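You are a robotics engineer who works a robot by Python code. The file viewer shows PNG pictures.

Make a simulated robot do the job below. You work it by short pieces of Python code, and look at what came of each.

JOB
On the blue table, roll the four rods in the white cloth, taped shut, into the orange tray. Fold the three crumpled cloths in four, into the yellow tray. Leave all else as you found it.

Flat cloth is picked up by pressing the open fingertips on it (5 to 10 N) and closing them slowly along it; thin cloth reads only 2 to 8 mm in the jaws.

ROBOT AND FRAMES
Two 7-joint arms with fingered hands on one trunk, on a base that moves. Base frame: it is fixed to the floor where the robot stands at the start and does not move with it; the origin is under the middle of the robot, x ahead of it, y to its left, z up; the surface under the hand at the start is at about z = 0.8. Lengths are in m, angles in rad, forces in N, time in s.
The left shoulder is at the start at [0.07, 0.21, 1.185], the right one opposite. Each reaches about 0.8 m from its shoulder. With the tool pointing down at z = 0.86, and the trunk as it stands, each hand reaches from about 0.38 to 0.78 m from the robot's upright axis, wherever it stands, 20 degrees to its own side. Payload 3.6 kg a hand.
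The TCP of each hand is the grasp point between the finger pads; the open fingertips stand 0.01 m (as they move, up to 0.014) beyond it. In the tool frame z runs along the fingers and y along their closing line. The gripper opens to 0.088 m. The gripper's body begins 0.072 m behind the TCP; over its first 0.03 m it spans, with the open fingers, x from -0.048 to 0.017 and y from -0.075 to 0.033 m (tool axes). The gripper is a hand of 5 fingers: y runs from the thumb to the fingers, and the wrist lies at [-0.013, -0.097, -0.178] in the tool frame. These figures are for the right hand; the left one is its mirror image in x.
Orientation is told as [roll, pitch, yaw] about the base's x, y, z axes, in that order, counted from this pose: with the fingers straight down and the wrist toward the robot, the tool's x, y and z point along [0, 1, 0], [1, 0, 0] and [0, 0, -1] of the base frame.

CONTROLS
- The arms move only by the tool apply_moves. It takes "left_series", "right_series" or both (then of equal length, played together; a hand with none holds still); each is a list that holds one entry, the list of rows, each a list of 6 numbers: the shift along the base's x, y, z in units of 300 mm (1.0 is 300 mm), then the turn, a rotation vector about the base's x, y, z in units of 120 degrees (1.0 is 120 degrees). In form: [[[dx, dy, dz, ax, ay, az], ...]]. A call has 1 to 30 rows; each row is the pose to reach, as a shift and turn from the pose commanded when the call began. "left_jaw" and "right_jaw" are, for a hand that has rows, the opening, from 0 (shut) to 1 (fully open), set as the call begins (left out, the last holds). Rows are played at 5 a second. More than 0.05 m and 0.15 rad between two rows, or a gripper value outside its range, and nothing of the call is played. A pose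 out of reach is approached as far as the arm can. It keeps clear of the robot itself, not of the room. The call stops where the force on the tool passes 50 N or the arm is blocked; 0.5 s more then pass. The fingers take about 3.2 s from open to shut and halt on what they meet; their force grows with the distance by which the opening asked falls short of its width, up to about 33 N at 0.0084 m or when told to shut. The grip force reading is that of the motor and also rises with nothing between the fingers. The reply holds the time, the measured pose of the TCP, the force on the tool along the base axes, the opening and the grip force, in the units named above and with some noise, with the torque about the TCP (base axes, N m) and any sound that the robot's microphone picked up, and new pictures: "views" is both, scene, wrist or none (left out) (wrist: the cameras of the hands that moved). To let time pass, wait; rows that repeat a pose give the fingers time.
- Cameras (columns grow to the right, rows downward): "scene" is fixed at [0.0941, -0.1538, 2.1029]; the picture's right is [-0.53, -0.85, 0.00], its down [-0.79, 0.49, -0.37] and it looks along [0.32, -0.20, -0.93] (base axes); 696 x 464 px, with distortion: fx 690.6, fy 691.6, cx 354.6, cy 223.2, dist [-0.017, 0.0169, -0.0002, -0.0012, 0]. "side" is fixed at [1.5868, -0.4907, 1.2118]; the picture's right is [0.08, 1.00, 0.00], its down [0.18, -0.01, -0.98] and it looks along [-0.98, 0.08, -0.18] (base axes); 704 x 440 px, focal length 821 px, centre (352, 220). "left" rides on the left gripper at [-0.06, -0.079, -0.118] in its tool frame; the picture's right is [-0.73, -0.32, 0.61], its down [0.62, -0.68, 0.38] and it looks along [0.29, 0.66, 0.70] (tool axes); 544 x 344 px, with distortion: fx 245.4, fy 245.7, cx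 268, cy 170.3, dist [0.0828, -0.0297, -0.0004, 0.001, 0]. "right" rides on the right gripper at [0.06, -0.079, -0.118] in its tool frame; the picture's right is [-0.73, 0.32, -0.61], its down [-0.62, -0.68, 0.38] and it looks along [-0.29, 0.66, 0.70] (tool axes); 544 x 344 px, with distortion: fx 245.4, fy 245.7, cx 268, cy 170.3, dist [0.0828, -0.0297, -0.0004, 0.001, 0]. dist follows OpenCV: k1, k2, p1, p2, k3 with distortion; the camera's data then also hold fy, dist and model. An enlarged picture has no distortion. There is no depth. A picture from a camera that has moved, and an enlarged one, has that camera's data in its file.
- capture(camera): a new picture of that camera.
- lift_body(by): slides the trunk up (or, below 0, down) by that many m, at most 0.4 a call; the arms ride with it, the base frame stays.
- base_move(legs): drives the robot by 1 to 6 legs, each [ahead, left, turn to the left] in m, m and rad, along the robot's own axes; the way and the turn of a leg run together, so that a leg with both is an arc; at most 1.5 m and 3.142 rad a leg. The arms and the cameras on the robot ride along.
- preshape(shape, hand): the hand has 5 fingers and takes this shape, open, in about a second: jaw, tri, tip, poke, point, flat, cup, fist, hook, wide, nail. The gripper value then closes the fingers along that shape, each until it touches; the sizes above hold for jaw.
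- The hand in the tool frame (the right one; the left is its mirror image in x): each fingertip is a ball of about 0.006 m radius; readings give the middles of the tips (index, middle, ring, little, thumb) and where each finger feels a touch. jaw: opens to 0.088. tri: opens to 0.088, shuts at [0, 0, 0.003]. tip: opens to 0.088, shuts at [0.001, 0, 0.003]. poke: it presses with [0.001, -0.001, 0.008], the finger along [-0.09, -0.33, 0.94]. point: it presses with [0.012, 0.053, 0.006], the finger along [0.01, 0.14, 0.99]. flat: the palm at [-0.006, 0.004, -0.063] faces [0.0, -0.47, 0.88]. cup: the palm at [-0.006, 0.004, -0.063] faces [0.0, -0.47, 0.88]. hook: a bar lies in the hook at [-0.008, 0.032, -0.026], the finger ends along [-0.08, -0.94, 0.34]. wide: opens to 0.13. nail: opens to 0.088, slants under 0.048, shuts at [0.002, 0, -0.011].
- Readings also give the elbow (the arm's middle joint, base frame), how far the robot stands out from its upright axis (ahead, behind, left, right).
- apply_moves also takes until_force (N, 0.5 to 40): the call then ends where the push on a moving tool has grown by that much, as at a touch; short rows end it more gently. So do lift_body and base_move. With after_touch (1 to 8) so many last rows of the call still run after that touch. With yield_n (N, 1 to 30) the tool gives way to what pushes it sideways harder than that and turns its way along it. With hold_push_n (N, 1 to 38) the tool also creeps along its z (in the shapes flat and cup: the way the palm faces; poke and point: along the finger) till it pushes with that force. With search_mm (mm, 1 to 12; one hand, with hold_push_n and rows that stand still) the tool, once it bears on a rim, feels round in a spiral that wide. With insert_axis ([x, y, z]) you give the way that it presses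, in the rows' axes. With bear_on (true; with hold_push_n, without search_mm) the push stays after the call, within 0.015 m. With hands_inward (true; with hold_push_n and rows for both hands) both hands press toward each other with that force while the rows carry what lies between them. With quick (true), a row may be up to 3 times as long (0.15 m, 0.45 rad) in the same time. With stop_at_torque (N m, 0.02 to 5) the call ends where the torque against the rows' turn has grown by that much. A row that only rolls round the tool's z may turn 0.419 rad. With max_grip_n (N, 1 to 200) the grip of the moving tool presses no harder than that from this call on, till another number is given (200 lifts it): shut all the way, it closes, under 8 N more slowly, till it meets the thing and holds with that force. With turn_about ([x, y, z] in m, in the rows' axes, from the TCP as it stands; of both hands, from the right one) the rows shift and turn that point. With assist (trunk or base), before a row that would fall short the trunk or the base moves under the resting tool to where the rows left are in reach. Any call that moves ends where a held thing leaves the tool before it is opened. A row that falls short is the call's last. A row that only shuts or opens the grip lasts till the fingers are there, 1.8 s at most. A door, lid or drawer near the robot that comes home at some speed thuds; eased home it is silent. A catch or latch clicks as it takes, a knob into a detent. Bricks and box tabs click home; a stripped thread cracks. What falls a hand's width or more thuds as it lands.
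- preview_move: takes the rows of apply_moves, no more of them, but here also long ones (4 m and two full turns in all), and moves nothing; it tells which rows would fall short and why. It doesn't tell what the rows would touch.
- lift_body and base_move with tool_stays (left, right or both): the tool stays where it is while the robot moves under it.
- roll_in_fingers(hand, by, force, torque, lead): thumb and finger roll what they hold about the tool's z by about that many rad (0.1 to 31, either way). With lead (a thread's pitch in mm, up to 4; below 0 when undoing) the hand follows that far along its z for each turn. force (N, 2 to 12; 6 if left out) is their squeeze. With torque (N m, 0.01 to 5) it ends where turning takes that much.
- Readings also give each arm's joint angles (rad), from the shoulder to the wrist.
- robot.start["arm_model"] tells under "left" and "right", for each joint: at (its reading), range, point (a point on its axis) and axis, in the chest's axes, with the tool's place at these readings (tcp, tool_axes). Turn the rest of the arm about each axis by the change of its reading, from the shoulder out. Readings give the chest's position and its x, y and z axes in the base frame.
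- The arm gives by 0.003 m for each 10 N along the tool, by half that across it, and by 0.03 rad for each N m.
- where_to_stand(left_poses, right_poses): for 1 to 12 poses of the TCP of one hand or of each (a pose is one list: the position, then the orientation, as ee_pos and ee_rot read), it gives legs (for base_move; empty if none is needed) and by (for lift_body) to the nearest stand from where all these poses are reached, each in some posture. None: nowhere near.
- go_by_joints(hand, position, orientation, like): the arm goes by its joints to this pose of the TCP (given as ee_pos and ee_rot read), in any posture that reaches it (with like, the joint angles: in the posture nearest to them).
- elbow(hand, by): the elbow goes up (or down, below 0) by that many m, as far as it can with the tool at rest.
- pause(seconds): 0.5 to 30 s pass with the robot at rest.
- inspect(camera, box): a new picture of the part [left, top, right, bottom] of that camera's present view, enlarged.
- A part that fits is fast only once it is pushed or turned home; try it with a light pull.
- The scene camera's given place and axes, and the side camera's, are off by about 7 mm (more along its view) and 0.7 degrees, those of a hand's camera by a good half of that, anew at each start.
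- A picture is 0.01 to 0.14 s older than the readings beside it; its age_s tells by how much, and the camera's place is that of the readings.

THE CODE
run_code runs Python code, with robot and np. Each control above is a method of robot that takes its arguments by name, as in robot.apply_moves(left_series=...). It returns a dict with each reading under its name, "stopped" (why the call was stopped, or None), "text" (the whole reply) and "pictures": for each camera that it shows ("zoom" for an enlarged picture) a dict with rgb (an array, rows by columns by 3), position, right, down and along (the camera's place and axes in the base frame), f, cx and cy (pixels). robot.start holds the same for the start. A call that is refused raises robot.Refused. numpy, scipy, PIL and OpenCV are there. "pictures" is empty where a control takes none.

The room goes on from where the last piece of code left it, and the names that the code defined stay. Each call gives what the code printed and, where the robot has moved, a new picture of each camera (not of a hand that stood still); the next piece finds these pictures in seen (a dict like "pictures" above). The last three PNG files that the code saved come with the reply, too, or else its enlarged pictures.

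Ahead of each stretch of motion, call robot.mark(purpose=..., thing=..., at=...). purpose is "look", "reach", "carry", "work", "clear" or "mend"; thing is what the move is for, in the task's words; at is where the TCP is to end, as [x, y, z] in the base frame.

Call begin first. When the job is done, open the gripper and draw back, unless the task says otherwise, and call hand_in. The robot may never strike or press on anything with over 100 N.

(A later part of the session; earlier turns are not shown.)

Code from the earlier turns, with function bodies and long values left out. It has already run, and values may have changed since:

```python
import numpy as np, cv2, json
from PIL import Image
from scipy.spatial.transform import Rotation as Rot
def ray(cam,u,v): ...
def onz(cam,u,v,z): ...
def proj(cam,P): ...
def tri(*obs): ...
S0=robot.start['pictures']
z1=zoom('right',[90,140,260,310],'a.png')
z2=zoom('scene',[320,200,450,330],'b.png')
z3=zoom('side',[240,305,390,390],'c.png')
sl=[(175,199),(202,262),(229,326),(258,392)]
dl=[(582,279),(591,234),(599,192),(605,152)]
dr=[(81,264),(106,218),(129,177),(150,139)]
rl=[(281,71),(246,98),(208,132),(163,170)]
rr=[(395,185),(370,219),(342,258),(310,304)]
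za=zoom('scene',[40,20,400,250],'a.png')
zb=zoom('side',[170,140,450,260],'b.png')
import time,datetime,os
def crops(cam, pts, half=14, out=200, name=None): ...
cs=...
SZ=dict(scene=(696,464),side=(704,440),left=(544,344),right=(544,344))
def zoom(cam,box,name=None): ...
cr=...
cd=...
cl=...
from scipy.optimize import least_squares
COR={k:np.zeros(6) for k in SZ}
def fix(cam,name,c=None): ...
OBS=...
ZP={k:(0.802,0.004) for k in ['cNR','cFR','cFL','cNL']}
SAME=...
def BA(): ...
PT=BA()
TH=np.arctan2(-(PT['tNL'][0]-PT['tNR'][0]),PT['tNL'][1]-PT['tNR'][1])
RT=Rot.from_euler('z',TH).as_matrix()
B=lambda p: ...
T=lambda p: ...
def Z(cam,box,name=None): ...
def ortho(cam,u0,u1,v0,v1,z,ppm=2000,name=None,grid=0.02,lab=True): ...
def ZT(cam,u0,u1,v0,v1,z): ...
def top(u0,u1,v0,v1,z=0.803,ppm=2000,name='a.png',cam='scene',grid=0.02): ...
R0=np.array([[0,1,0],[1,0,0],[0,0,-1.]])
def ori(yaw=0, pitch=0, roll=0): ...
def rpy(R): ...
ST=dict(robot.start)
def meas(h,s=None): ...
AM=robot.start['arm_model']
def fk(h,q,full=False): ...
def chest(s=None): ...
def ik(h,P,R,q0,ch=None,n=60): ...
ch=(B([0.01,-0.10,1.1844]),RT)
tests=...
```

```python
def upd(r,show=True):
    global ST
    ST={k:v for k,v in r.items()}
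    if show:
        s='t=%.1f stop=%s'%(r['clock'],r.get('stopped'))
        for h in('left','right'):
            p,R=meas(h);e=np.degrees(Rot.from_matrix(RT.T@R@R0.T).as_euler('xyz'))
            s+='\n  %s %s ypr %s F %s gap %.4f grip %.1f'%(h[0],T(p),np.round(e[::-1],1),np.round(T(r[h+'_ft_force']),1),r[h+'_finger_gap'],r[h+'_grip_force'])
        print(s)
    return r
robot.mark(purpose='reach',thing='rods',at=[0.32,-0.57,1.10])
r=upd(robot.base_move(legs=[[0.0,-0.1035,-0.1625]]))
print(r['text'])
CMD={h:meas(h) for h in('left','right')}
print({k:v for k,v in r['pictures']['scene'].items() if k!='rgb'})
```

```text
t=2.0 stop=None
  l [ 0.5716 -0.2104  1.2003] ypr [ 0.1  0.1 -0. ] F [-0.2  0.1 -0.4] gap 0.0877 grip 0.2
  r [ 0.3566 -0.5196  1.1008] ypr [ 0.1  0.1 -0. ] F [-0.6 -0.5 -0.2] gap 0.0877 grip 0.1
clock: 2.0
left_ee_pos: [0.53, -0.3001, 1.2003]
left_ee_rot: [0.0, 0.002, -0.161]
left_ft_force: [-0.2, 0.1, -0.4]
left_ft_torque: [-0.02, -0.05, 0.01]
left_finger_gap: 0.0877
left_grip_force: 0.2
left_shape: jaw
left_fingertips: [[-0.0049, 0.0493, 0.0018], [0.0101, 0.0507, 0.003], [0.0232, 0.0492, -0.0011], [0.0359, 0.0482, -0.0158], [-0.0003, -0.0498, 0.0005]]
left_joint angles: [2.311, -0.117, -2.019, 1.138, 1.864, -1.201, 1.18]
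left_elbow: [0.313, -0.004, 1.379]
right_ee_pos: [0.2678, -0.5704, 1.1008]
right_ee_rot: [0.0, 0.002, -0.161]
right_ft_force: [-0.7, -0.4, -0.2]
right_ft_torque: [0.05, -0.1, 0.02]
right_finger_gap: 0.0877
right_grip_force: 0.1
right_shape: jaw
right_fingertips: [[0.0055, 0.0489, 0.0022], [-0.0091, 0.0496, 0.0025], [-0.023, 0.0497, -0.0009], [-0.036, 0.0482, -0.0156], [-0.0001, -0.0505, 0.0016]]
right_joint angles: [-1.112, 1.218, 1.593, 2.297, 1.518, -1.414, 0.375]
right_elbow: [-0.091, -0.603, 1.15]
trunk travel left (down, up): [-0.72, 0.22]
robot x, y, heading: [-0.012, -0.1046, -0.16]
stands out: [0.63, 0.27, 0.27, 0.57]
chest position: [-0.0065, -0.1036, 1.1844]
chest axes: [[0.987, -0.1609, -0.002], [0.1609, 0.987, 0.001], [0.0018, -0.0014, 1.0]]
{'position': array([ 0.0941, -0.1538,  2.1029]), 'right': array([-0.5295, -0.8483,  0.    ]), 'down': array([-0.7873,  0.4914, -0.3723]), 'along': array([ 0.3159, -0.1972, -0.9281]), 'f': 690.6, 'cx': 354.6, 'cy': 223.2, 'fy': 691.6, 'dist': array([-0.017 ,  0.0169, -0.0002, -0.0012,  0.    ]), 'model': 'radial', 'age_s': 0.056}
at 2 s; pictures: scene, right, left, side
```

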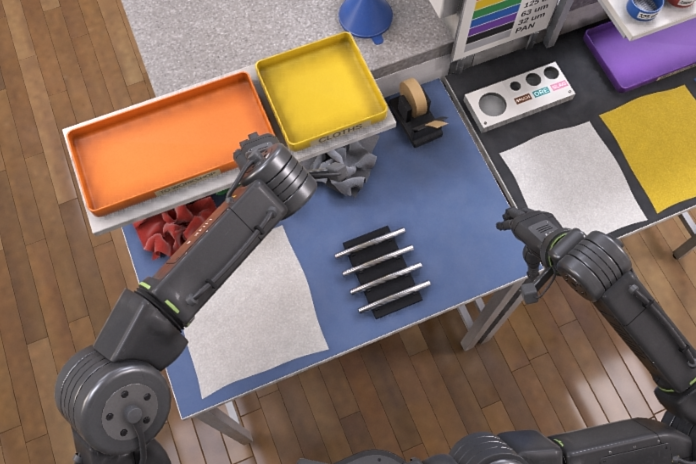

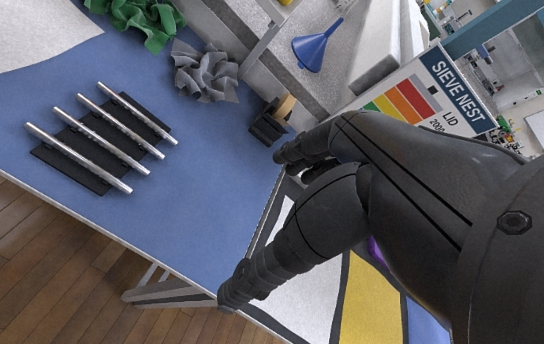

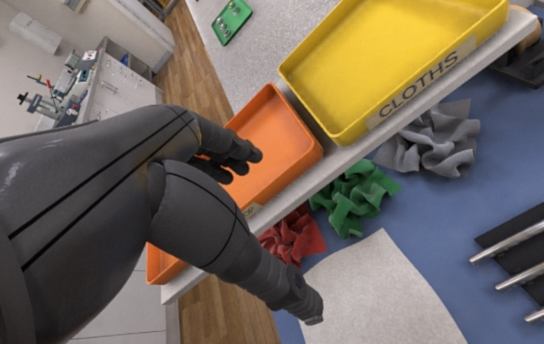

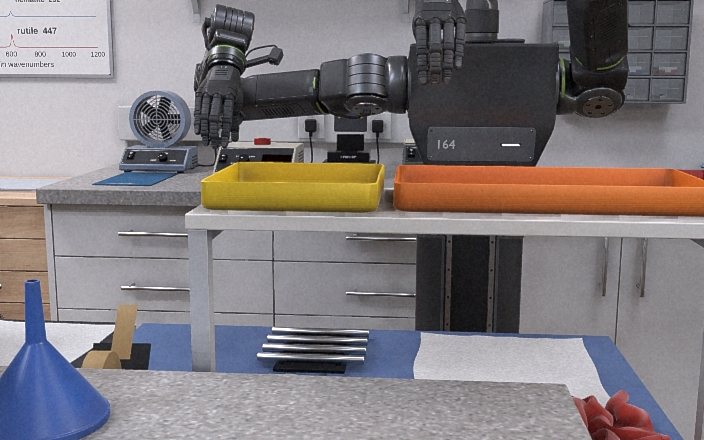

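```python
CUR=dict(seen)
def cropsP(cam,names,half=10,name=None):
    c=fix(CUR[cam],cam); p=proj(c,[PT[n] for n in names]); print(p.round(1).tolist())
    return crops(cam,[tuple(x) for x in p],half=half,name=name)
nr=['cFR','rkNL','rkFL','rodR0','rodR3','rodL0','rodL3','tapeR','tNR']
cr2=cropsP('right',nr,name='a.png')
nl=['cFR','red','rkFL','rodL0','rodL1','rodL2','yFR','yFL','cFL']
cl2=cropsP('left',nl,name='b.png')
zt=zoom('right',[235,80,315,155],'c.png')
```

```text
[[105.3, 31.5], [31.1, 152.2], [123.0, 90.8], [177.1, 143.8], [130.8, 192.6], [100.3, 84.3], [28.7, 125.2], [290.7, 126.4], [224.5, 300.4]]
[[382.5, 227.3], [327.1, 250.3], [472.7, 238.0], [471.2, 259.3], [496.6, 286.8], [526.3, 318.4], [379.7, -36.5], [278.4, 68.3], [284.4, 287.7]]
Traceback (most recent call last):
  File "code10", line 9, in <module>
    cl2=cropsP('left',nl,name='b.png')
  File "code10", line 5, in cropsP
    return crops(cam,[tuple(x) for x in p],half=half,name=name)
  File "code4", line 9, in crops
    z=zoom(cam,[u-45,v-30,u+45,v+30]);
  File "code5", line 5, in zoom
    z=robot.inspect(camera=cam,box=b)['pictures']['zoom']
      ~~~~~~~~~~~~~^^^^^^^^^^^^^^^^^^
Refused: -6 is not a number from 0 to 344
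at 2 s; pictures: a.png
```

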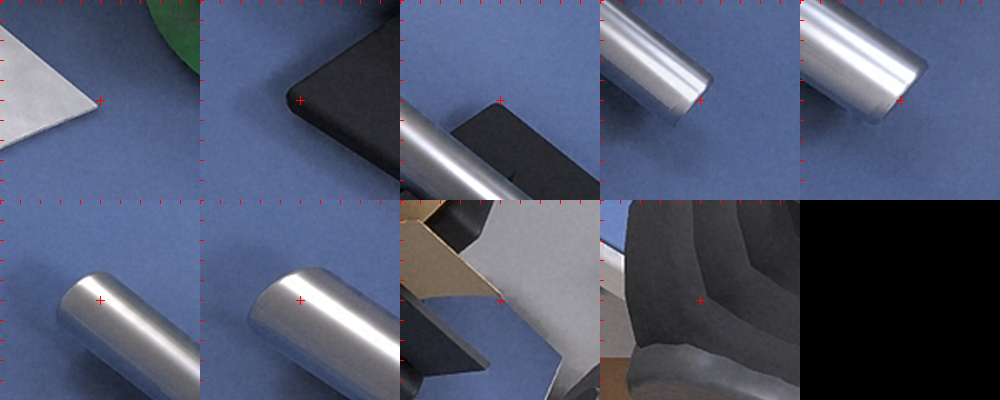

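```python
nl=['cFR','red','rkFL','rodL0','rodL1','rodL2','yFL']
cl2=cropsP('left',nl,name='a.png')
zt=zoom('right',[235,85,315,150],'b.png')
zs=zoom('scene',[380,70,480,155],'c.png')
```

```text
[[382.5, 227.3], [327.1, 250.3], [472.7, 238.0], [471.2, 259.3], [496.6, 286.8], [526.3, 318.4], [278.4, 68.3]]
at 2 s; pictures: a.png, b.png, c.png
```

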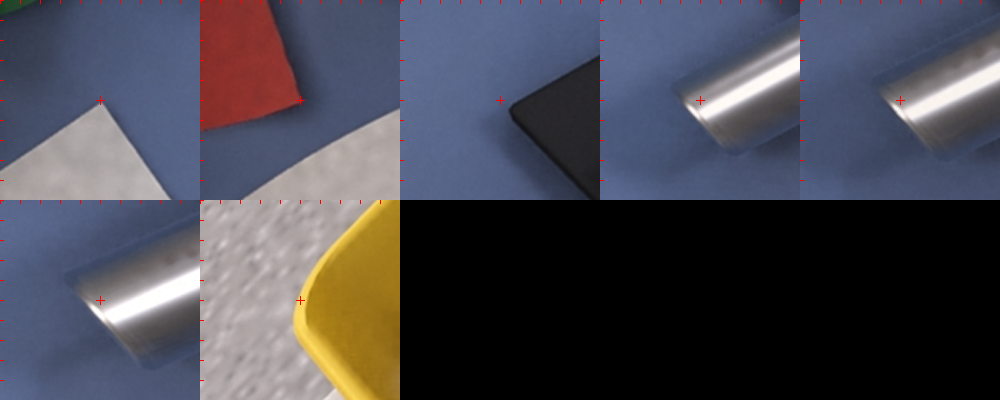

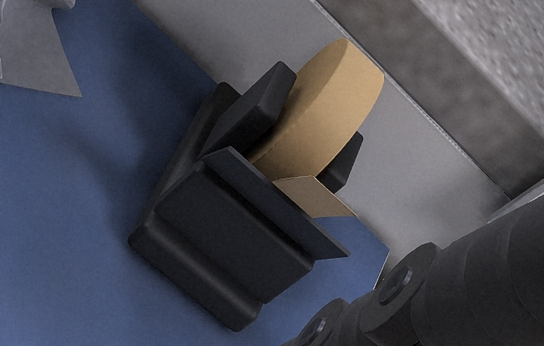

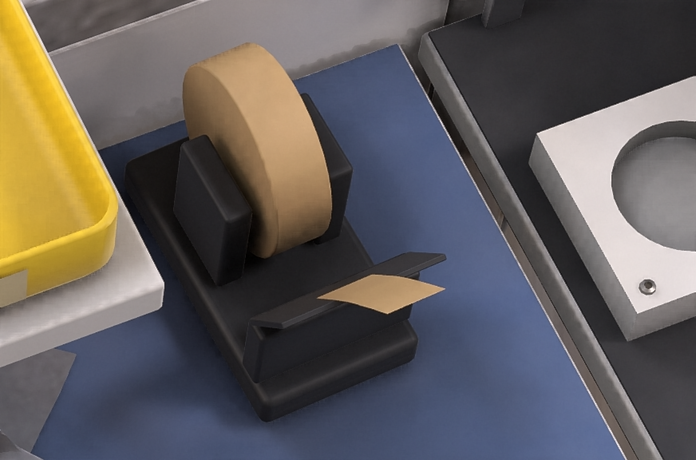

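```python
OBS['cFR']+=[('right',cr2[0],97,105),('left',cl2[0],101,102)]
OBS['red']+=[('left',cl2[1],101,101)]
OBS['rodL0']+=[('left',cl2[3],103,122),('right',cr2[5],86,97)];OBS['rodL1']+=[('left',cl2[4],107,122)];OBS['rodL2']+=[('left',cl2[5],108,122)]
OBS['rodL3']+=[('right',cr2[6],84,100)];OBS['rodR0']+=[('right',cr2[3],90,97)];OBS['rodR3']+=[('right',cr2[4],97,88)]
OBS['tapeR']+=[('right',cr2[7],101,96)]
PT=BA()
for k in PT: print(k,T(PT[k]))
from scipy.spatial.transform import Slerp
from scipy.ndimage import gaussian_filter1d
def dense(start,wps,v,w,blend):
    # wps: list of (p_table,R[,v]) ; returns dense time samples (dt=0.02)
    Ps=[start[0]];Rs=[start[1]];ts=[0]
    for wp in wps:
        p=B(wp[0]);R=wp[1] if len(wp)>1 and wp[1] is not None else Rs[-1];vv=wp[2] if len(wp)>2 else v
        d=np.linalg.norm(p-Ps[-1]);a=Rot.from_matrix(R@Rs[-1].T).magnitude()
        ts.append(ts[-1]+max(d/vv,a/w,1e-3));Ps.append(p);Rs.append(R)
    return np.array(ts),np.array(Ps),Rs
def sample(start,ts,Ps,Rs,n,sig):
    Tt=ts[-1];pad=1.5*sig;t=np.arange(-pad-0.5,Tt+pad+0.5,0.01);tc=np.clip(t,0,Tt)
    P=np.stack([np.interp(tc,ts,Ps[:,i]) for i in range(3)],1)
    rv=(Slerp(ts,Rot.from_matrix(np.array(Rs)))(tc)*Rot.from_matrix(start[1]).inv()).as_rotvec()
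    X=np.c_[P-start[0],rv];Xe=X[-1].copy()
    if sig>0: X=gaussian_filter1d(X,sig/0.01,axis=0,mode='nearest',truncate=2)
    tt=np.linspace(-pad,Tt+pad,n+1)[1:]
    Y=np.stack([np.interp(tt,t,X[:,i]) for i in range(6)],1);Y[-1]=Xe
    return Y
def plan(left=None,right=None,v=0.2,w=0.6,sig=0.12,n=None,hold=0):
    D={h:dense(CMD[h],x,v,w,0) for h,x in(('left',left),('right',right)) if x is not None}
    n=n or max(1,int(np.ceil((max(d[0][-1] for d in D.values())+3*sig)/0.2)))
    out={}
    for h,d in D.items():
        Y=sample(CMD[h],*d,n,sig); out[h]=np.vstack([Y]+[Y[-1:]]*hold)
    return out
def torows(Y): return [(np.c_[Y[:,:3]/0.3,Y[:,3:]/np.radians(120)]).tolist()]
def prev(left=None,right=None,**k):
    P=plan(left,right,**k)
    r=robot.preview_move(**{h+'_series':torows(Y if len(Y)<=30 else Y[np.linspace(0,len(Y)-1,30).astype(int)]) for h,Y in P.items()}); print(r['text'])
def play(P,lj=None,rj=None,show=True,**kw):
    a={h+'_series':torows(Y) for h,Y in P.items()}
    if lj is not None:a['left_jaw']=float(lj)
    if rj is not None:a['right_jaw']=float(rj)
    r=upd(robot.apply_moves(**a,**kw),show)
    for h,Y in P.items():
        p=CMD[h][0]+Y[-1,:3];R=Rot.from_rotvec(Y[-1,3:]).as_matrix()@CMD[h][1]
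        m=meas(h)
        if r['stopped'] or 'hold_push_n' in kw or 'yield_n' in kw or np.linalg.norm(m[0]-p)>0.006:
            if not r['stopped'] and 'hold_push_n' not in kw: print('   off by',T(m[0]-p))
            CMD[h]=(m[0],R if Rot.from_matrix(R@m[1].T).magnitude()<0.03 else m[1])
        else: CMD[h]=(p,R)
    extra=[l for l in r['text'].split('\n') if not l.startswith(('clock','left_','right_','trunk','robot x','stands','chest'))]
    extra+=[l for l in r['text'].split('\n') if 'touch' in l and l.startswith(('left_','right_'))]
    if extra and show: print('  ',extra)
    return r
def go(left=None,right=None,lj=None,rj=None,v=0.2,w=0.6,sig=0.12,n=None,hold=0,show=True,**kw):
    return play(plan(left,right,v,w,sig,n,hold),lj,rj,show,**kw)
def mark(purpose,thing,p): robot.mark(purpose=purpose,thing=thing,at=[round(float(x),3) for x in B(p)])
def here(h): return T(CMD[h][0])
J=lambda g:float(np.clip(g/0.088,0,1))
prev(right=[((0.44,-0.367,0.9),ori()),((0.44,-0.367,0.815),)])
prev(right=[((0.44,-0.367,0.9),ori()),((0.44,-0.367,0.815),),((0.46,-0.09,0.82),),((0.66,-0.17,0.82),)])
prev(left=[((0.45,0.0,1.15),ori(-10)),((0.42,0.10,0.98),ori(-20))])
```

```text
scene [0.5407 0.3782 0.0298] [ 0.8078 -4.6465  0.3857]
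side [-0.2073  0.4169 -0.1998] [-2.5795  0.2563  1.4042]
left [ 0.013  -0.3572 -0.1667] [0.4016 1.7992 6.2372]
right [-0.2148  0.0375  0.0709] [-0.5817 -1.0773 -2.2596]
cost 18.828609748248514
cNR [ 0.3942 -0.2095  0.8031]
cFR [ 0.6659 -0.2175  0.8025]
cFL [0.6707 0.0336 0.803 ]
cNL [0.3984 0.0408 0.8027]
tNL [0.3802 0.0859 0.8012]
tNR [ 0.3783 -0.6634  0.8013]
red [ 0.6859 -0.0978  0.8038]
rkNL [ 0.4137 -0.315   0.8016]
rkFL [ 0.5814 -0.3149  0.8068]
tapeR [ 0.6914 -0.5858  0.9258]
lab1 [ 0.6736 -0.0299  1.0967]
lab2 [ 0.6743 -0.1399  1.0965]
yFL [ 0.8425 -0.2641  1.1016]
yFR [ 0.8419 -0.4373  1.1014]
rodL0 [ 0.5572 -0.2912  0.8143]
rodR0 [ 0.5574 -0.439   0.8142]
rodL1 [ 0.5173 -0.2906  0.8143]
rodR1 [ 0.5169 -0.4388  0.8142]
rodL2 [ 0.4773 -0.2906  0.8142]
rodR2 [ 0.4766 -0.4386  0.8142]
rodL3 [ 0.4369 -0.2906  0.8142]
rodR3 [ 0.4364 -0.4386  0.8142]
every row is in reach
right fingertips at the last pose, as now bent (base frame): [[0.423, -0.436, 0.814], [0.421, -0.45, 0.813], [0.419, -0.464, 0.816], [0.415, -0.476, 0.832], [0.324, -0.425, 0.815]]
right hand would fall short: row 11, 12, 13, 14, 15, 16, 17, 18, 19, 20, 21, 22, 23 (row 11: joint 1, 2 at its end (1 is at the shoulder); short by 0.023 m and 0.0 rad; another posture of the arm reaches the last pose; with assist the robot looks for a place from which the rows are in reach)
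right fingertips at the last pose, as now bent (base frame): [[0.672, -0.277, 0.819], [0.67, -0.291, 0.818], [0.668, -0.305, 0.821], [0.664, -0.317, 0.837], [0.573, -0.266, 0.82]]
every row is in reach
left fingertips at the last pose, as now bent (base frame): [[0.469, 0.003, 0.979], [0.477, 0.014, 0.978], [0.484, 0.027, 0.981], [0.489, 0.039, 0.997], [0.386, 0.056, 0.98]]
at 2 s; pictures: scene, side
```

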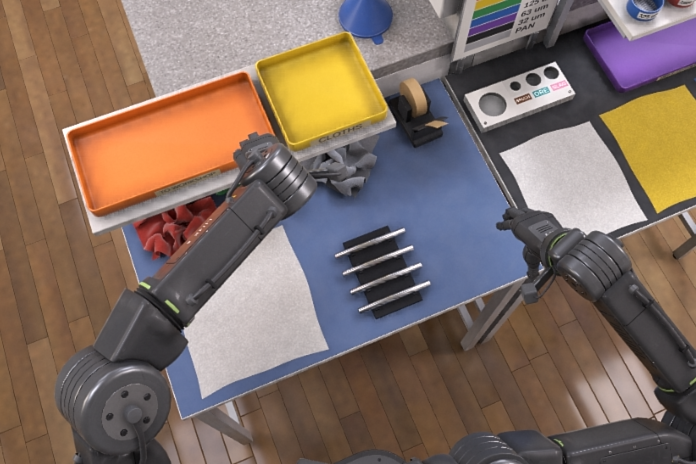

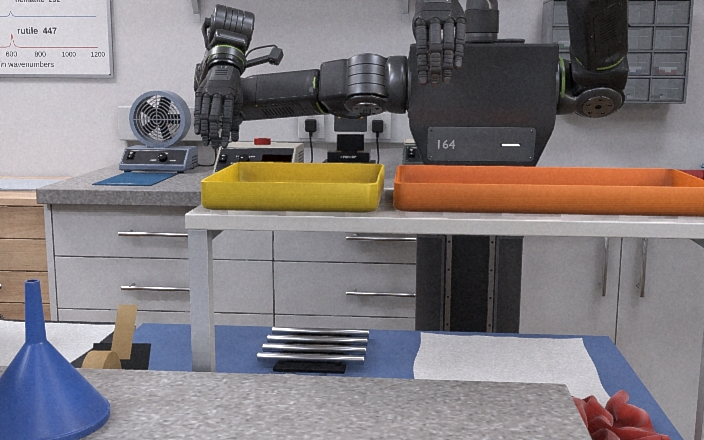

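```python
def postures(h,p,R,n=80,seed=0,show=True):
    rs=np.random.RandomState(seed);rg=np.array(AM[h]['range']);out=[]
    for i in range(n):
        q,e,pts=ik(h,B(p),R,rs.uniform(rg[:,0],rg[:,1]),n=40)
        if e<1e-3: out.append((q,T(pts[3]),np.minimum(q-rg[:,0],rg[:,1]-q).min()))
    out.sort(key=lambda x:(x[0][0]));last=None
    for q,e,m in out:
        if show and(last is None or abs(q-last).max()>0.25): print('  ',q.round(2),e.round(2),round(m,2));last=q
    return out
for h,p,R in [('right',(0.437,-0.365,0.88),ori()),('right',(0.46,-0.09,0.815),ori()),('right',(0.757,-0.35,1.10),ori(0,-10)),('left',(0.42,0.10,0.98),ori(-20))]:
    print(h,p);postures(h,p,R)
```

```text
right (0.437, -0.365, 0.88)
   [-1.15  1.97  0.58  2.3   0.49 -0.88  1.61] [ 0.21 -0.59  1.22] 0.0
   [-1.04  2.07  0.43  2.3  -2.69  0.84 -1.41] [ 0.23 -0.58  1.24] 0.11
   [-1.    2.1   0.38  2.3   0.43 -0.82  1.79] [ 0.23 -0.57  1.25] 0.15
   [-0.87  2.49  0.07  2.3   0.16 -0.69  2.37] [ 0.29 -0.49  1.32] 0.07
   [-0.    0.81 -0.17  2.3   0.49 -1.41  0.62] [ 0.11 -0.53  0.97] 0.0
   [-0.    0.81 -0.17  2.3  -2.65  1.41 -2.52] [ 0.11 -0.53  0.97] 0.0
   [ 0.    0.83 -0.18  2.3   0.5  -1.41  0.63] [ 0.11 -0.53  0.97] 0.01
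   [ 0.07  0.99 -0.33  2.3  -2.61  1.32 -2.35] [ 0.12 -0.56  1.01] 0.09
   [ 0.08  1.01 -0.34  2.3   0.54 -1.31  0.8 ] [ 0.12 -0.57  1.02] 0.1
   [ 0.46  1.25 -0.83  2.3   0.56 -1.15  1.08] [ 0.15 -0.6   1.09] 0.22
   [ 0.91  1.32 -1.35  2.3   0.56 -1.07  1.22] [ 0.16 -0.6   1.13] 0.22
   [ 1.24  1.32 -1.71  2.3  -2.59  1.03 -1.84] [ 0.17 -0.6   1.15] 0.22
   [ 1.97  1.17 -2.54  2.3   0.49 -0.89  1.6 ] [ 0.21 -0.59  1.22] 0.02
   [ 1.98  1.17 -2.55  2.3  -2.65  0.89 -1.54] [ 0.21 -0.59  1.22] 0.02
right (0.46, -0.09, 0.815)
   [-0.04 -0.4  -0.39  1.87 -0.57 -1.33  0.23] [ 0.09 -0.18  0.91] 0.0
   [-0.03 -0.4  -0.4   1.87  2.58  1.34 -2.91] [ 0.1  -0.18  0.91] 0.01
   [-0.03 -0.39 -0.4   1.87 -0.56 -1.34  0.24] [ 0.1  -0.18  0.9 ] 0.01
   [-0.03 -0.38 -0.41  1.87  2.59  1.35 -2.89] [ 0.1  -0.19  0.9 ] 0.02
   [-0.02 -0.36 -0.42  1.87 -0.55 -1.36  0.27] [ 0.1  -0.19  0.9 ] 0.04
   [ 0.   -0.32 -0.45  1.87  2.62  1.38 -2.83] [ 0.11 -0.2   0.9 ] 0.03
   [ 0.01 -0.3  -0.46  1.87 -0.51 -1.39  0.33] [ 0.11 -0.21  0.9 ] 0.02
   [ 0.02 -0.29 -0.47  1.87  2.64  1.4  -2.8 ] [ 0.11 -0.21  0.9 ] 0.01
   [ 0.03 -0.27 -0.49  1.87 -0.49 -1.41  0.37] [ 0.11 -0.22  0.89] 0.0
   [ 1.24  0.33 -1.85  1.87  0.49 -1.41  1.79] [ 0.36 -0.38  1.08] 0.0
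   [ 1.24  0.32 -1.85  1.87 -2.65  1.41 -1.35] [ 0.36 -0.38  1.08] 0.0
   [ 1.24  0.32 -1.86  1.87  0.49 -1.41  1.79] [ 0.36 -0.38  1.08] 0.0
   [ 1.24  0.32 -1.86  1.87 -2.65  1.41 -1.35] [ 0.36 -0.38  1.08] 0.0
   [ 1.26  0.32 -1.88  1.87  0.5  -1.4   1.81] [ 0.36 -0.38  1.09] 0.01
   [ 1.42  0.26 -2.05  1.87 -2.56  1.31 -1.18] [ 0.38 -0.36  1.12] 0.1
   [ 1.52  0.2  -2.17  1.87  0.64 -1.24  2.07] [ 0.38 -0.35  1.15] 0.17
   [ 1.8  -0.07 -2.49  1.87 -2.37  0.98 -0.73] [ 0.38 -0.27  1.23] 0.07
right (0.757, -0.35, 1.1)
   [ 1.24  0.11 -0.    0.94  0.1  -1.36 -0.06] [ 0.38 -0.34  1.11] 0.05
   [ 1.27  0.25 -0.3   0.94  0.36 -1.33  0.09] [ 0.37 -0.38  1.12] 0.08
   [ 1.28  0.29 -0.41  0.94 -2.7   1.31 -3.  ] [ 0.37 -0.39  1.13] 0.0
   [ 1.32 -0.15  0.55  0.94  2.76  1.33  2.8 ] [ 0.38 -0.28  1.13] 0.09
   [ 1.34  0.39 -0.65  0.94  0.63 -1.25  0.24] [ 0.37 -0.41  1.14] 0.16
   [ 1.35  0.4  -0.69  0.94 -2.48  1.24 -2.88] [ 0.37 -0.41  1.14] 0.12
   [ 1.36 -0.21  0.72  0.94 -0.52 -1.29 -0.42] [ 0.38 -0.26  1.14] 0.13
   [ 1.37  0.42 -0.75  0.94  0.71 -1.22  0.28] [ 0.36 -0.42  1.15] 0.19
   [ 1.39 -0.24  0.79  0.94  2.56  1.27  2.69] [ 0.38 -0.26  1.15] 0.14
   [ 1.4  -0.25  0.83  0.94 -0.61 -1.26 -0.47] [ 0.38 -0.26  1.15] 0.15
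   [ 1.41  0.45 -0.86  0.94  0.79 -1.19  0.32] [ 0.36 -0.43  1.16] 0.22
   [ 1.42  0.46 -0.88  0.94 -2.34  1.18 -2.82] [ 0.36 -0.43  1.16] 0.19
   [ 1.42  0.46 -0.9   0.94  0.82 -1.18  0.33] [ 0.36 -0.43  1.16] 0.24
   [ 1.44 -0.28  0.95  0.94 -0.7  -1.23 -0.51] [ 0.38 -0.25  1.16] 0.12
   [ 1.45 -0.29  0.97  0.94  2.42  1.22  2.62] [ 0.38 -0.25  1.17] 0.11
   [ 1.49 -0.31  1.07  0.94 -0.79 -1.19 -0.56] [ 0.38 -0.24  1.17] 0.09
   [ 1.54  0.52 -1.21  0.94 -2.11  1.08 -2.72] [ 0.36 -0.44  1.19] 0.28
   [ 1.56  0.53 -1.24  0.94  1.05 -1.06  0.43] [ 0.36 -0.44  1.19] 0.35
   [ 1.61 -0.35  1.36  0.94  2.14  1.09  2.5 ] [ 0.38 -0.23  1.2 ] 0.05
   [ 1.8  -0.35  1.78  0.94  1.84  0.92  2.41] [ 0.37 -0.23  1.25] 0.05
   [ 1.85  0.53 -1.9   0.94 -1.64  0.81 -2.62] [ 0.35 -0.44  1.25] 0.38
   [ 1.88 -0.33  1.97  0.94  1.69  0.84  2.39] [ 0.37 -0.24  1.26] 0.07
   [ 1.91  0.51 -2.04  0.94 -1.53  0.76 -2.62] [ 0.35 -0.44  1.26] 0.38
   [ 1.94 -0.3   2.12  0.94 -1.58 -0.77 -0.76] [ 0.36 -0.24  1.28] 0.1
   [ 1.97 -0.28  2.21  0.94  1.48  0.73  2.38] [ 0.36 -0.25  1.29] 0.12
   [ 1.97 -0.28  2.22  0.94 -1.67 -0.73 -0.76] [ 0.36 -0.25  1.29] 0.12
   [ 1.98  0.46 -2.24  0.94  1.79 -0.67  0.51] [ 0.35 -0.43  1.28] 0.32
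   [ 2.03 -0.23  2.37  0.94  1.32  0.66  2.4 ] [ 0.36 -0.26  1.3 ] 0.17
   [ 2.03  0.43 -2.37  0.94 -1.22  0.62 -2.66] [ 0.35 -0.42  1.29] 0.19
   [ 2.03 -0.23  2.38  0.94 -1.82 -0.65 -0.74] [ 0.36 -0.26  1.3 ] 0.17
   [ 2.03  0.42 -2.39  0.94  1.94 -0.61  0.47] [ 0.35 -0.42  1.29] 0.17
   [ 2.04 -0.22  2.4   0.94  1.29  0.64  2.41] [ 0.36 -0.26  1.3 ] 0.17
   [ 2.04  0.42 -2.41  0.94  1.95 -0.6   0.47] [ 0.35 -0.42  1.3 ] 0.16
   [ 2.04  0.41 -2.42  0.94 -1.17  0.6  -2.68] [ 0.35 -0.42  1.3 ] 0.14
   [ 2.05 -0.2   2.45  0.94  1.23  0.62  2.42] [ 0.36 -0.27  1.31] 0.11
   [ 2.07  0.39 -2.5   0.94 -1.08  0.56 -2.71] [ 0.35 -0.41  1.3 ] 0.07
   [ 2.07 -0.18  2.5   0.94  1.17  0.6   2.44] [ 0.36 -0.27  1.31] 0.06
   [ 2.08  0.37 -2.54  0.94  2.12 -0.55  0.42] [ 0.35 -0.41  1.31] 0.02
   [ 2.08 -0.17  2.55  0.94  1.12  0.58  2.46] [ 0.36 -0.28  1.31] 0.02
left (0.42, 0.1, 0.98)
   [-1.15  1.88  1.    2.44  0.97 -0.97  1.03] [0.19 0.39 1.22] 0.0
   [-0.92  1.95  0.74  2.44  0.95 -0.88  1.11] [0.2  0.39 1.25] 0.07
   [-0.77  2.03  0.56  2.44 -2.22  0.79 -1.94] [0.2  0.38 1.28] 0.07
   [-0.75  2.05  0.53  2.44  0.92 -0.78  1.21] [0.2  0.38 1.28] 0.07
   [-0.66  2.13  0.42  2.44 -2.26  0.7  -1.84] [0.2  0.36 1.3 ] 0.07
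   [-0.66  2.13  0.42  2.44  0.89 -0.7   1.3 ] [0.2  0.36 1.3 ] 0.07
   [-0.5   2.57  0.1   2.44  0.39 -0.4   2.03] [0.23 0.27 1.4 ] 0.0
   [ 0.55  1.1  -0.54  2.44 -2.21  1.41 -2.45] [0.18 0.38 1.07] 0.0
   [ 0.55  1.1  -0.54  2.44  0.93 -1.41  0.69] [0.18 0.38 1.07] 0.0
   [ 0.55  1.1  -0.54  2.44 -2.21  1.41 -2.45] [0.18 0.38 1.07] 0.0
   [ 0.59  1.13 -0.6   2.44  0.94 -1.38  0.72] [0.18 0.38 1.08] 0.03
   [ 0.62  1.15 -0.63  2.44 -2.2   1.37 -2.41] [0.18 0.38 1.08] 0.05
   [ 0.97  1.26 -1.03  2.44  0.97 -1.22  0.83] [0.18 0.39 1.13] 0.07
   [ 1.01  1.27 -1.07  2.44 -2.18  1.21 -2.3 ] [0.18 0.39 1.13] 0.07
   [ 1.62  1.3  -1.74  2.44  0.97 -1.06  0.95] [0.19 0.4  1.18] 0.07
   [ 2.15  1.22 -2.32  2.44 -2.18  0.91 -2.06] [0.19 0.39 1.24] 0.07
   [ 2.31  1.15 -2.51  2.44  0.94 -0.83  1.16] [0.2  0.38 1.26] 0.06
   [ 2.35  1.12 -2.56  2.44 -2.21  0.81 -1.96] [0.2  0.38 1.27] 0.01
at 2 s; pictures: none, as the robot has not moved
```

```python
t0=time.time()
mark('reach','white cloth',(0.45,0.13,0.97))
go(left=[((0.48,0.03,1.12),ori(-20,-5)),((0.45,0.13,0.97),ori(-30,-5))],v=0.22)
mark('reach','rod',(0.4367,-0.365,0.88))
r=upd(robot.go_by_joints(hand='right',position=B((0.4367,-0.365,0.88)).tolist(),orientation=rpy(ori()).tolist(),like=[0.7,1.3,-1.1,2.3,0.56,-1.1,1.15]))
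CMD['right']=(B((0.4367,-0.365,0.88)),ori())
print(r['right_joint angles'],r['left_joint angles'],r['chest position'],time.time()-t0)
```

```text
t=5.9 stop=None
  l [0.4485 0.1304 0.9709] ypr [-29.8  -5.2   0. ] F [-0.2 -0.3 -0.8] gap 0.0877 grip 0.1
  r [ 0.3563 -0.52    1.1006] ypr [0.1 0.1 0.1] F [-0.2 -0.3  0.3] gap 0.0877 grip 0.0
   ["left joints allow a turn about the tool's z of: [2.443, -2.269]"]
t=10.1 stop=None
  l [0.4485 0.1307 0.9709] ypr [-29.8  -5.2   0. ] F [-0.1 -0.2 -0.6] gap 0.0877 grip 0.1
  r [ 0.4368 -0.3647  0.88  ] ypr [0.  0.1 0.1] F [ 0.2 -0.4  0. ] gap 0.0877 grip 0.1
[0.654, 1.297, -1.058, 2.306, 0.564, -1.115, 1.15] [1.932, 1.389, -2.128, 2.313, 1.077, -0.721, 0.607] [-0.0066, -0.1022, 1.1842] 6.547370910644531
at 10 s; pictures: scene, right, left, side
```

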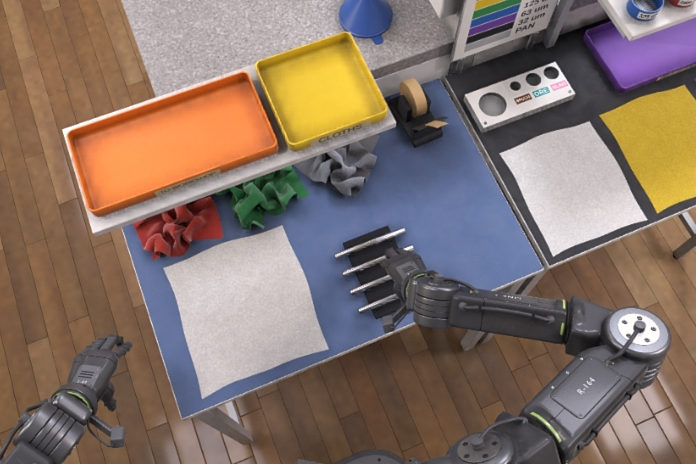

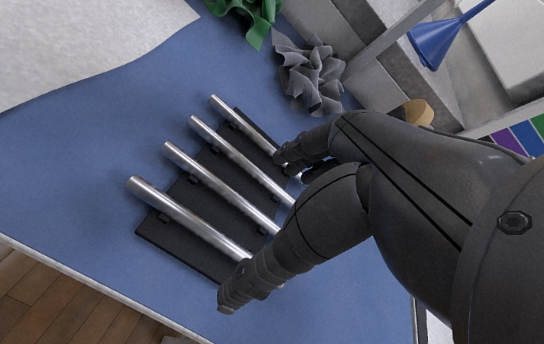

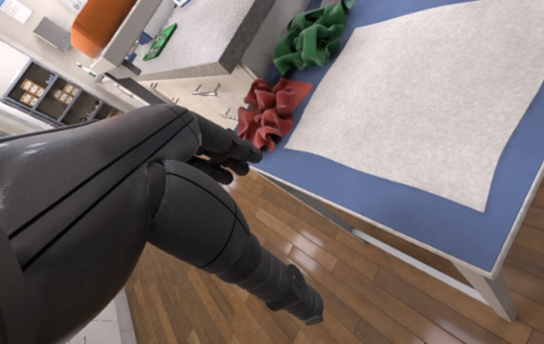

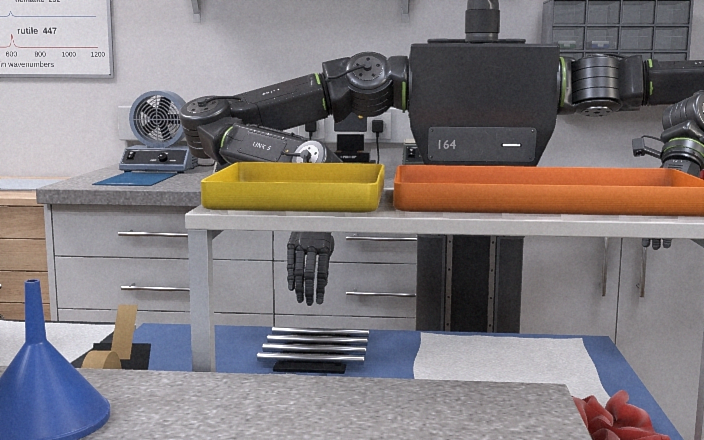

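```python
mark('reach','rod',(0.4367,-0.363,0.817))
go(right=[((0.4367,-0.363,0.836),ori(),0.025),((0.4367,-0.363,0.822),None,0.03)],rj=J(0.030))
print(ST['right_fingertips'])
def cap(cam): return fix(robot.capture(camera=cam)['pictures'][cam],cam)
def overlay(c,pts,name,s=2):
    im=cv2.resize(c['rgb'],None,fx=s,fy=s,interpolation=cv2.INTER_CUBIC)
    for p in proj(c,pts): 
        if abs(p).max()<5000: cv2.circle(im,(int((p[0]+.5)*s),int((p[1]+.5)*s)),3,(255,0,255),-1)
    Image.fromarray(im).save(name)
def tips(h):
    p,R=meas(h);return np.array(ST[h+'_fingertips'])@R.T+p
c=cap('right');overlay(c,[PT['rodL%d'%i] for i in range(4)]+[PT['rodR%d'%i] for i in range(4)]+list(tips('right')),'a.png')
c=Z('side',[250,270,380,385]);overlay(c,[PT['rodL%d'%i] for i in range(4)]+list(tips('right')),'b.png',1)
```

```text
t=12.9 stop=None
  l [0.4486 0.1307 0.9708] ypr [-29.8  -5.2   0. ] F [-0.1 -0.3 -0.7] gap 0.0877 grip 0.1
  r [ 0.4364 -0.3629  0.8225] ypr [0.  0.1 0.1] F [-0.3  0.1  0.4] gap 0.0296 grip 0.0
   ["right joints allow a turn about the tool's z of: [0.349, -3.84]"]
[[0.0053, 0.0213, 0.003], [-0.0087, 0.021, 0.0034], [-0.0227, 0.0218, 0.0004], [-0.0352, 0.0232, -0.0103], [0.0002, -0.021, 0.0028]]
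at 13 s; pictures: scene, right, side, a.png, b.png
```

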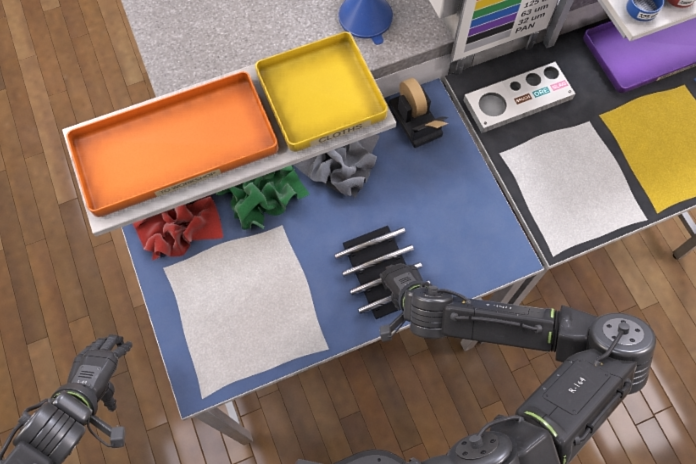

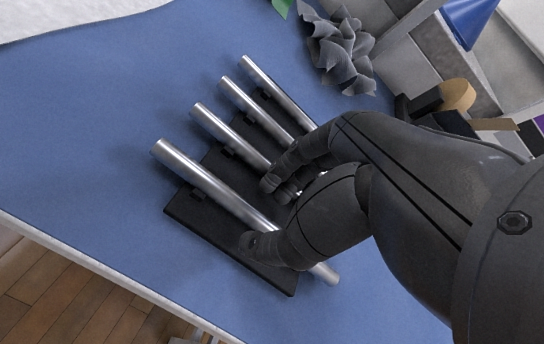

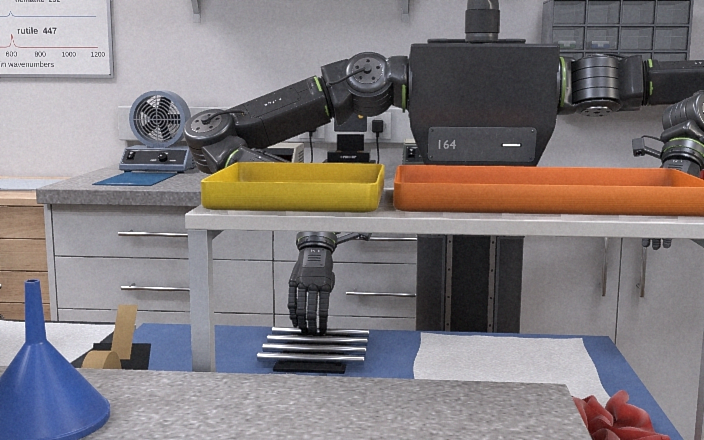

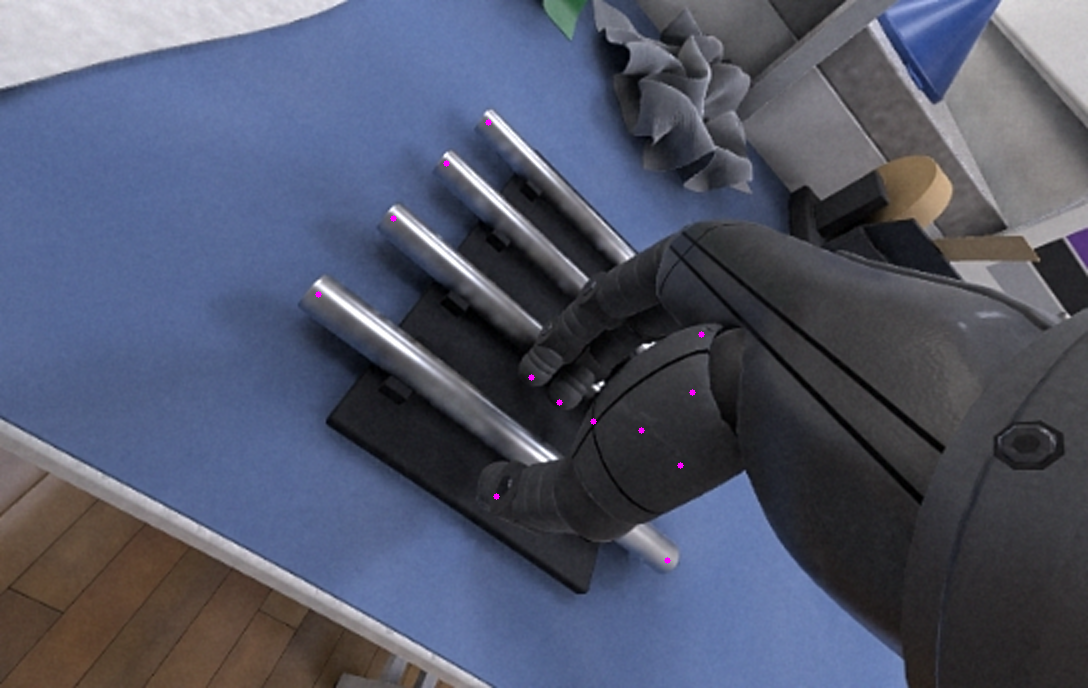

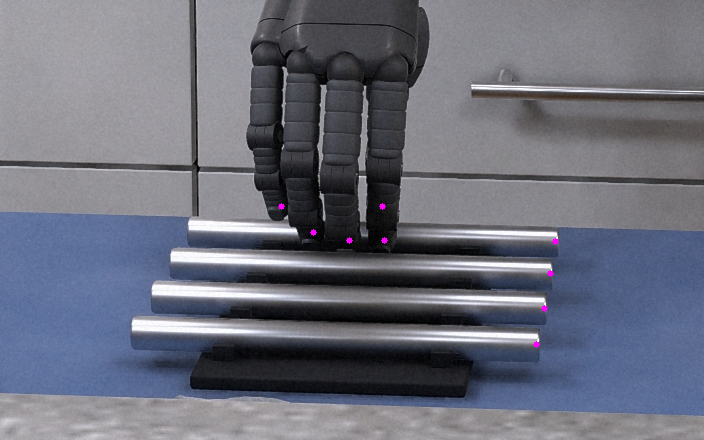

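```python
r=go(right=[((0.4367,-0.363,0.811),None,0.01)],sig=0,until_force=3)
print(r['text'][-600:])
```

```text
t=14.3 stop=stopped in row 5 (right hand): the force on the tool changed by as much as was asked; the commanded pose now lies on the row's line, as far along as the tool got
  l [0.4486 0.1307 0.9707] ypr [-29.8  -5.2   0. ] F [-0.3 -0.6 -0.8] gap 0.0877 grip 0.0
  r [ 0.4362 -0.3631  0.8184] ypr [0.  0.1 0.1] F [-0.1  0.1  0.9] gap 0.0292 grip 0.1
   ["right joints allow a turn about the tool's z of: [0.349, -3.84]", "stopped in row 5 (right hand): the force on the tool changed by as much as was asked; the commanded pose now lies on the row's line, as far along as the tool got", 'right_touch: [-, [-0.0083, 0.0364, -0.0005], -, -, -]']
05], -, -, -]
right_joint angles: [0.541, 1.218, -1.11, 2.189, 0.386, -1.023, 1.201]
right_elbow: [0.059, -0.608, 1.079]
right joints allow a turn about the tool's z of: [0.349, -3.84]
trunk travel left (down, up): [-0.72, 0.22]
robot x, y, heading: [-0.012, -0.1046, -0.16]
stands out: [0.51, 0.27, 0.58, 0.56]
chest position: [-0.0065, -0.1022, 1.1842]
chest axes: [[0.987, -0.161, -0.0018], [0.161, 0.987, 0.0], [0.0018, -0.0003, 1.0]]
stopped in row 5 (right hand): the force on the tool changed by as much as was asked; the commanded pose now lies on the row's line, as far along as the tool got
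at 14 s; pictures: scene, right, side
```

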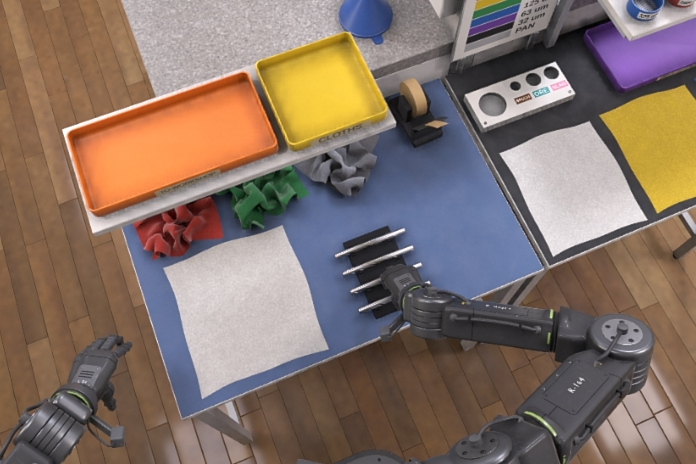

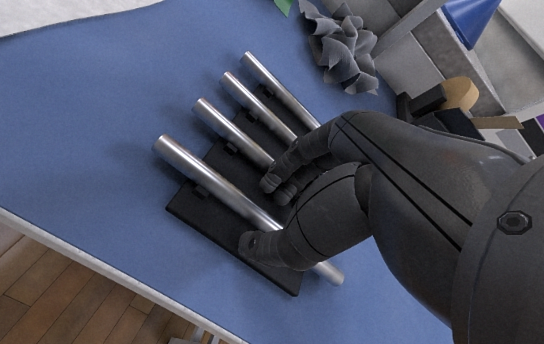

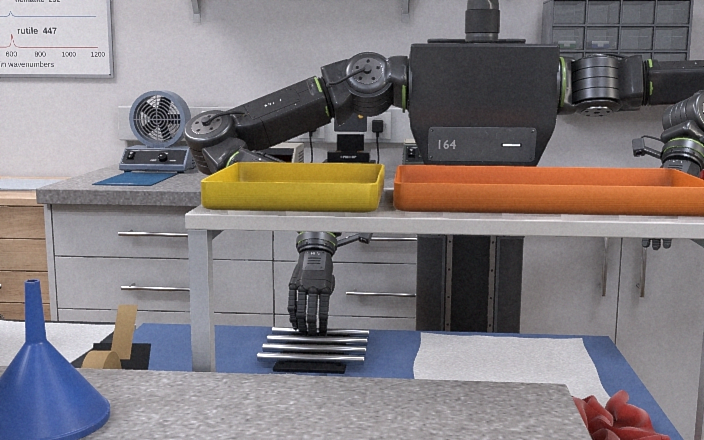

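```python
go(right=[((0.4367,-0.363,0.8168),None,0.002)],sig=0,rj=0.0,max_grip_n=14,hold=3)
print(ST['right_fingertips'])
```

```text
t=17.3 stop=None
  l [0.4485 0.131  0.9707] ypr [-29.8  -5.2   0. ] F [ 0.  -0.1 -0.6] gap 0.0877 grip 0.0
  r [ 0.4379 -0.3627  0.8192] ypr [0.1 0.  0. ] F [ 2.5 -1.1  6.7] gap 0.0029 grip 5.0
   ["right joints allow a turn about the tool's z of: [0.349, -3.84]", 'right_touch: [[0.0051, 0.002, 0.005], [-0.0091, 0.0019, 0.0048], [-0.023, -0.0006, 0.0025], -, [-0.0004, -0.0099, 0.0053]]']
[[0.0048, 0.005, 0.0044], [-0.0098, 0.0057, 0.004], [-0.0239, 0.0044, 0.0017], [-0.0344, 0.0002, -0.0103], [0.0007, -0.0148, 0.003]]
at 17 s; pictures: scene, right, side
```

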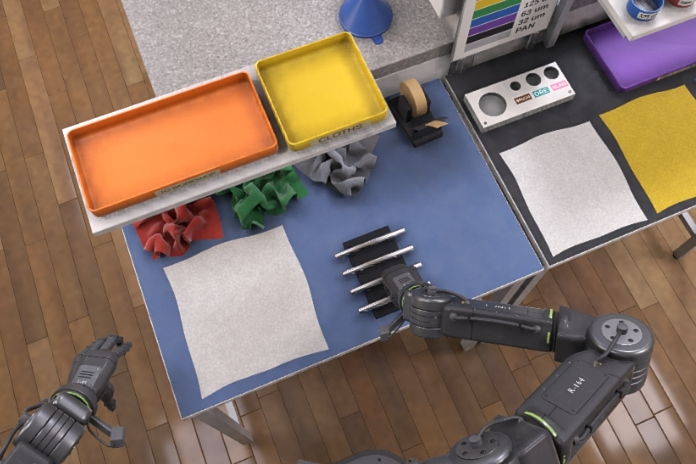

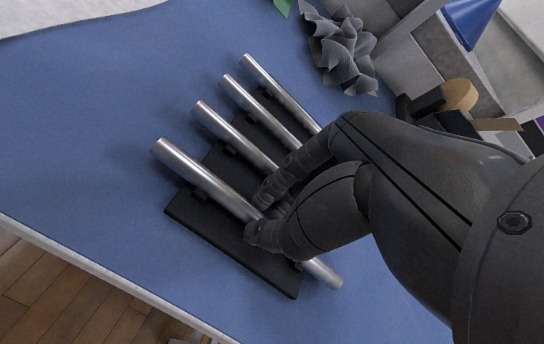

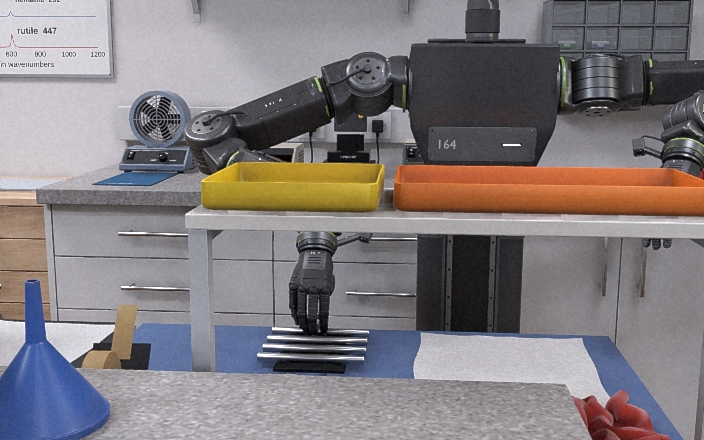

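```python
c=Z('right',[205,160,325,270],'a.png')
c2=Z('side',[265,300,365,370],'b.png')
c3=Z('left',[430,0,544,60],'c.png')
```

```text
at 17 s; pictures: a.png, b.png, c.png
```

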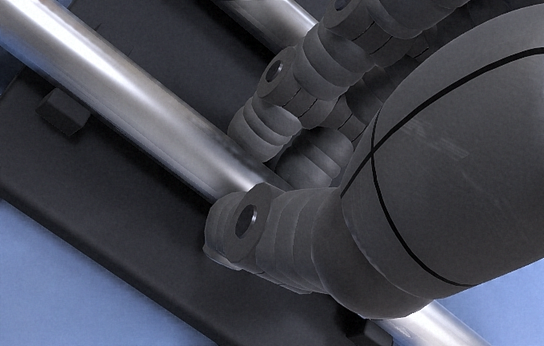

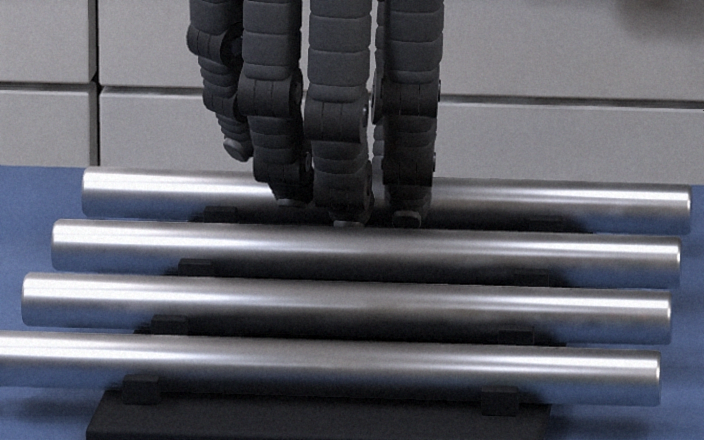

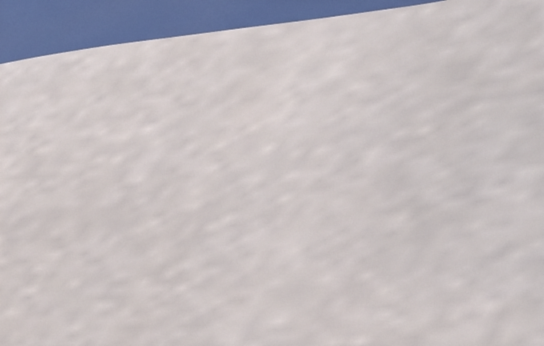

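```python
mark('carry','rod',(0.466,-0.088,0.816))
go(right=[((0.4367,-0.363,0.835),None,0.03)])
print(ST['right_fingertips'],ST['right_ft_torque'])
c=Z('right',[140,120,360,300],'a.png')
c2=Z('side',[255,290,380,375],'b.png')
```

```text
t=18.9 stop=stopped in row 5 (right hand): the held thing left the tool; the commanded pose is now the measured one
  l [0.4485 0.1307 0.9709] ypr [-29.8  -5.2   0. ] F [ 0.1 -0.2 -0.7] gap 0.0877 grip 0.0
  r [ 0.4373 -0.363   0.835 ] ypr [0.  0.1 0.1] F [-0.1 -0.1 -0.1] gap 0.0000 grip 3.1
   ["right joints allow a turn about the tool's z of: [0.349, -3.84]", 'stopped in row 5 (right hand): the held thing left the tool; the commanded pose is now the measured one']
[[0.0041, 0.0007, 0.003], [-0.0099, 0.0, 0.0014], [-0.0236, 0.0027, 0.0002], [-0.0352, 0.0037, -0.0105], [-0.0013, -0.0054, 0.0009]] [0.01, 0.0, 0.0]
at 19 s; pictures: scene, right, side, a.png, b.png
```

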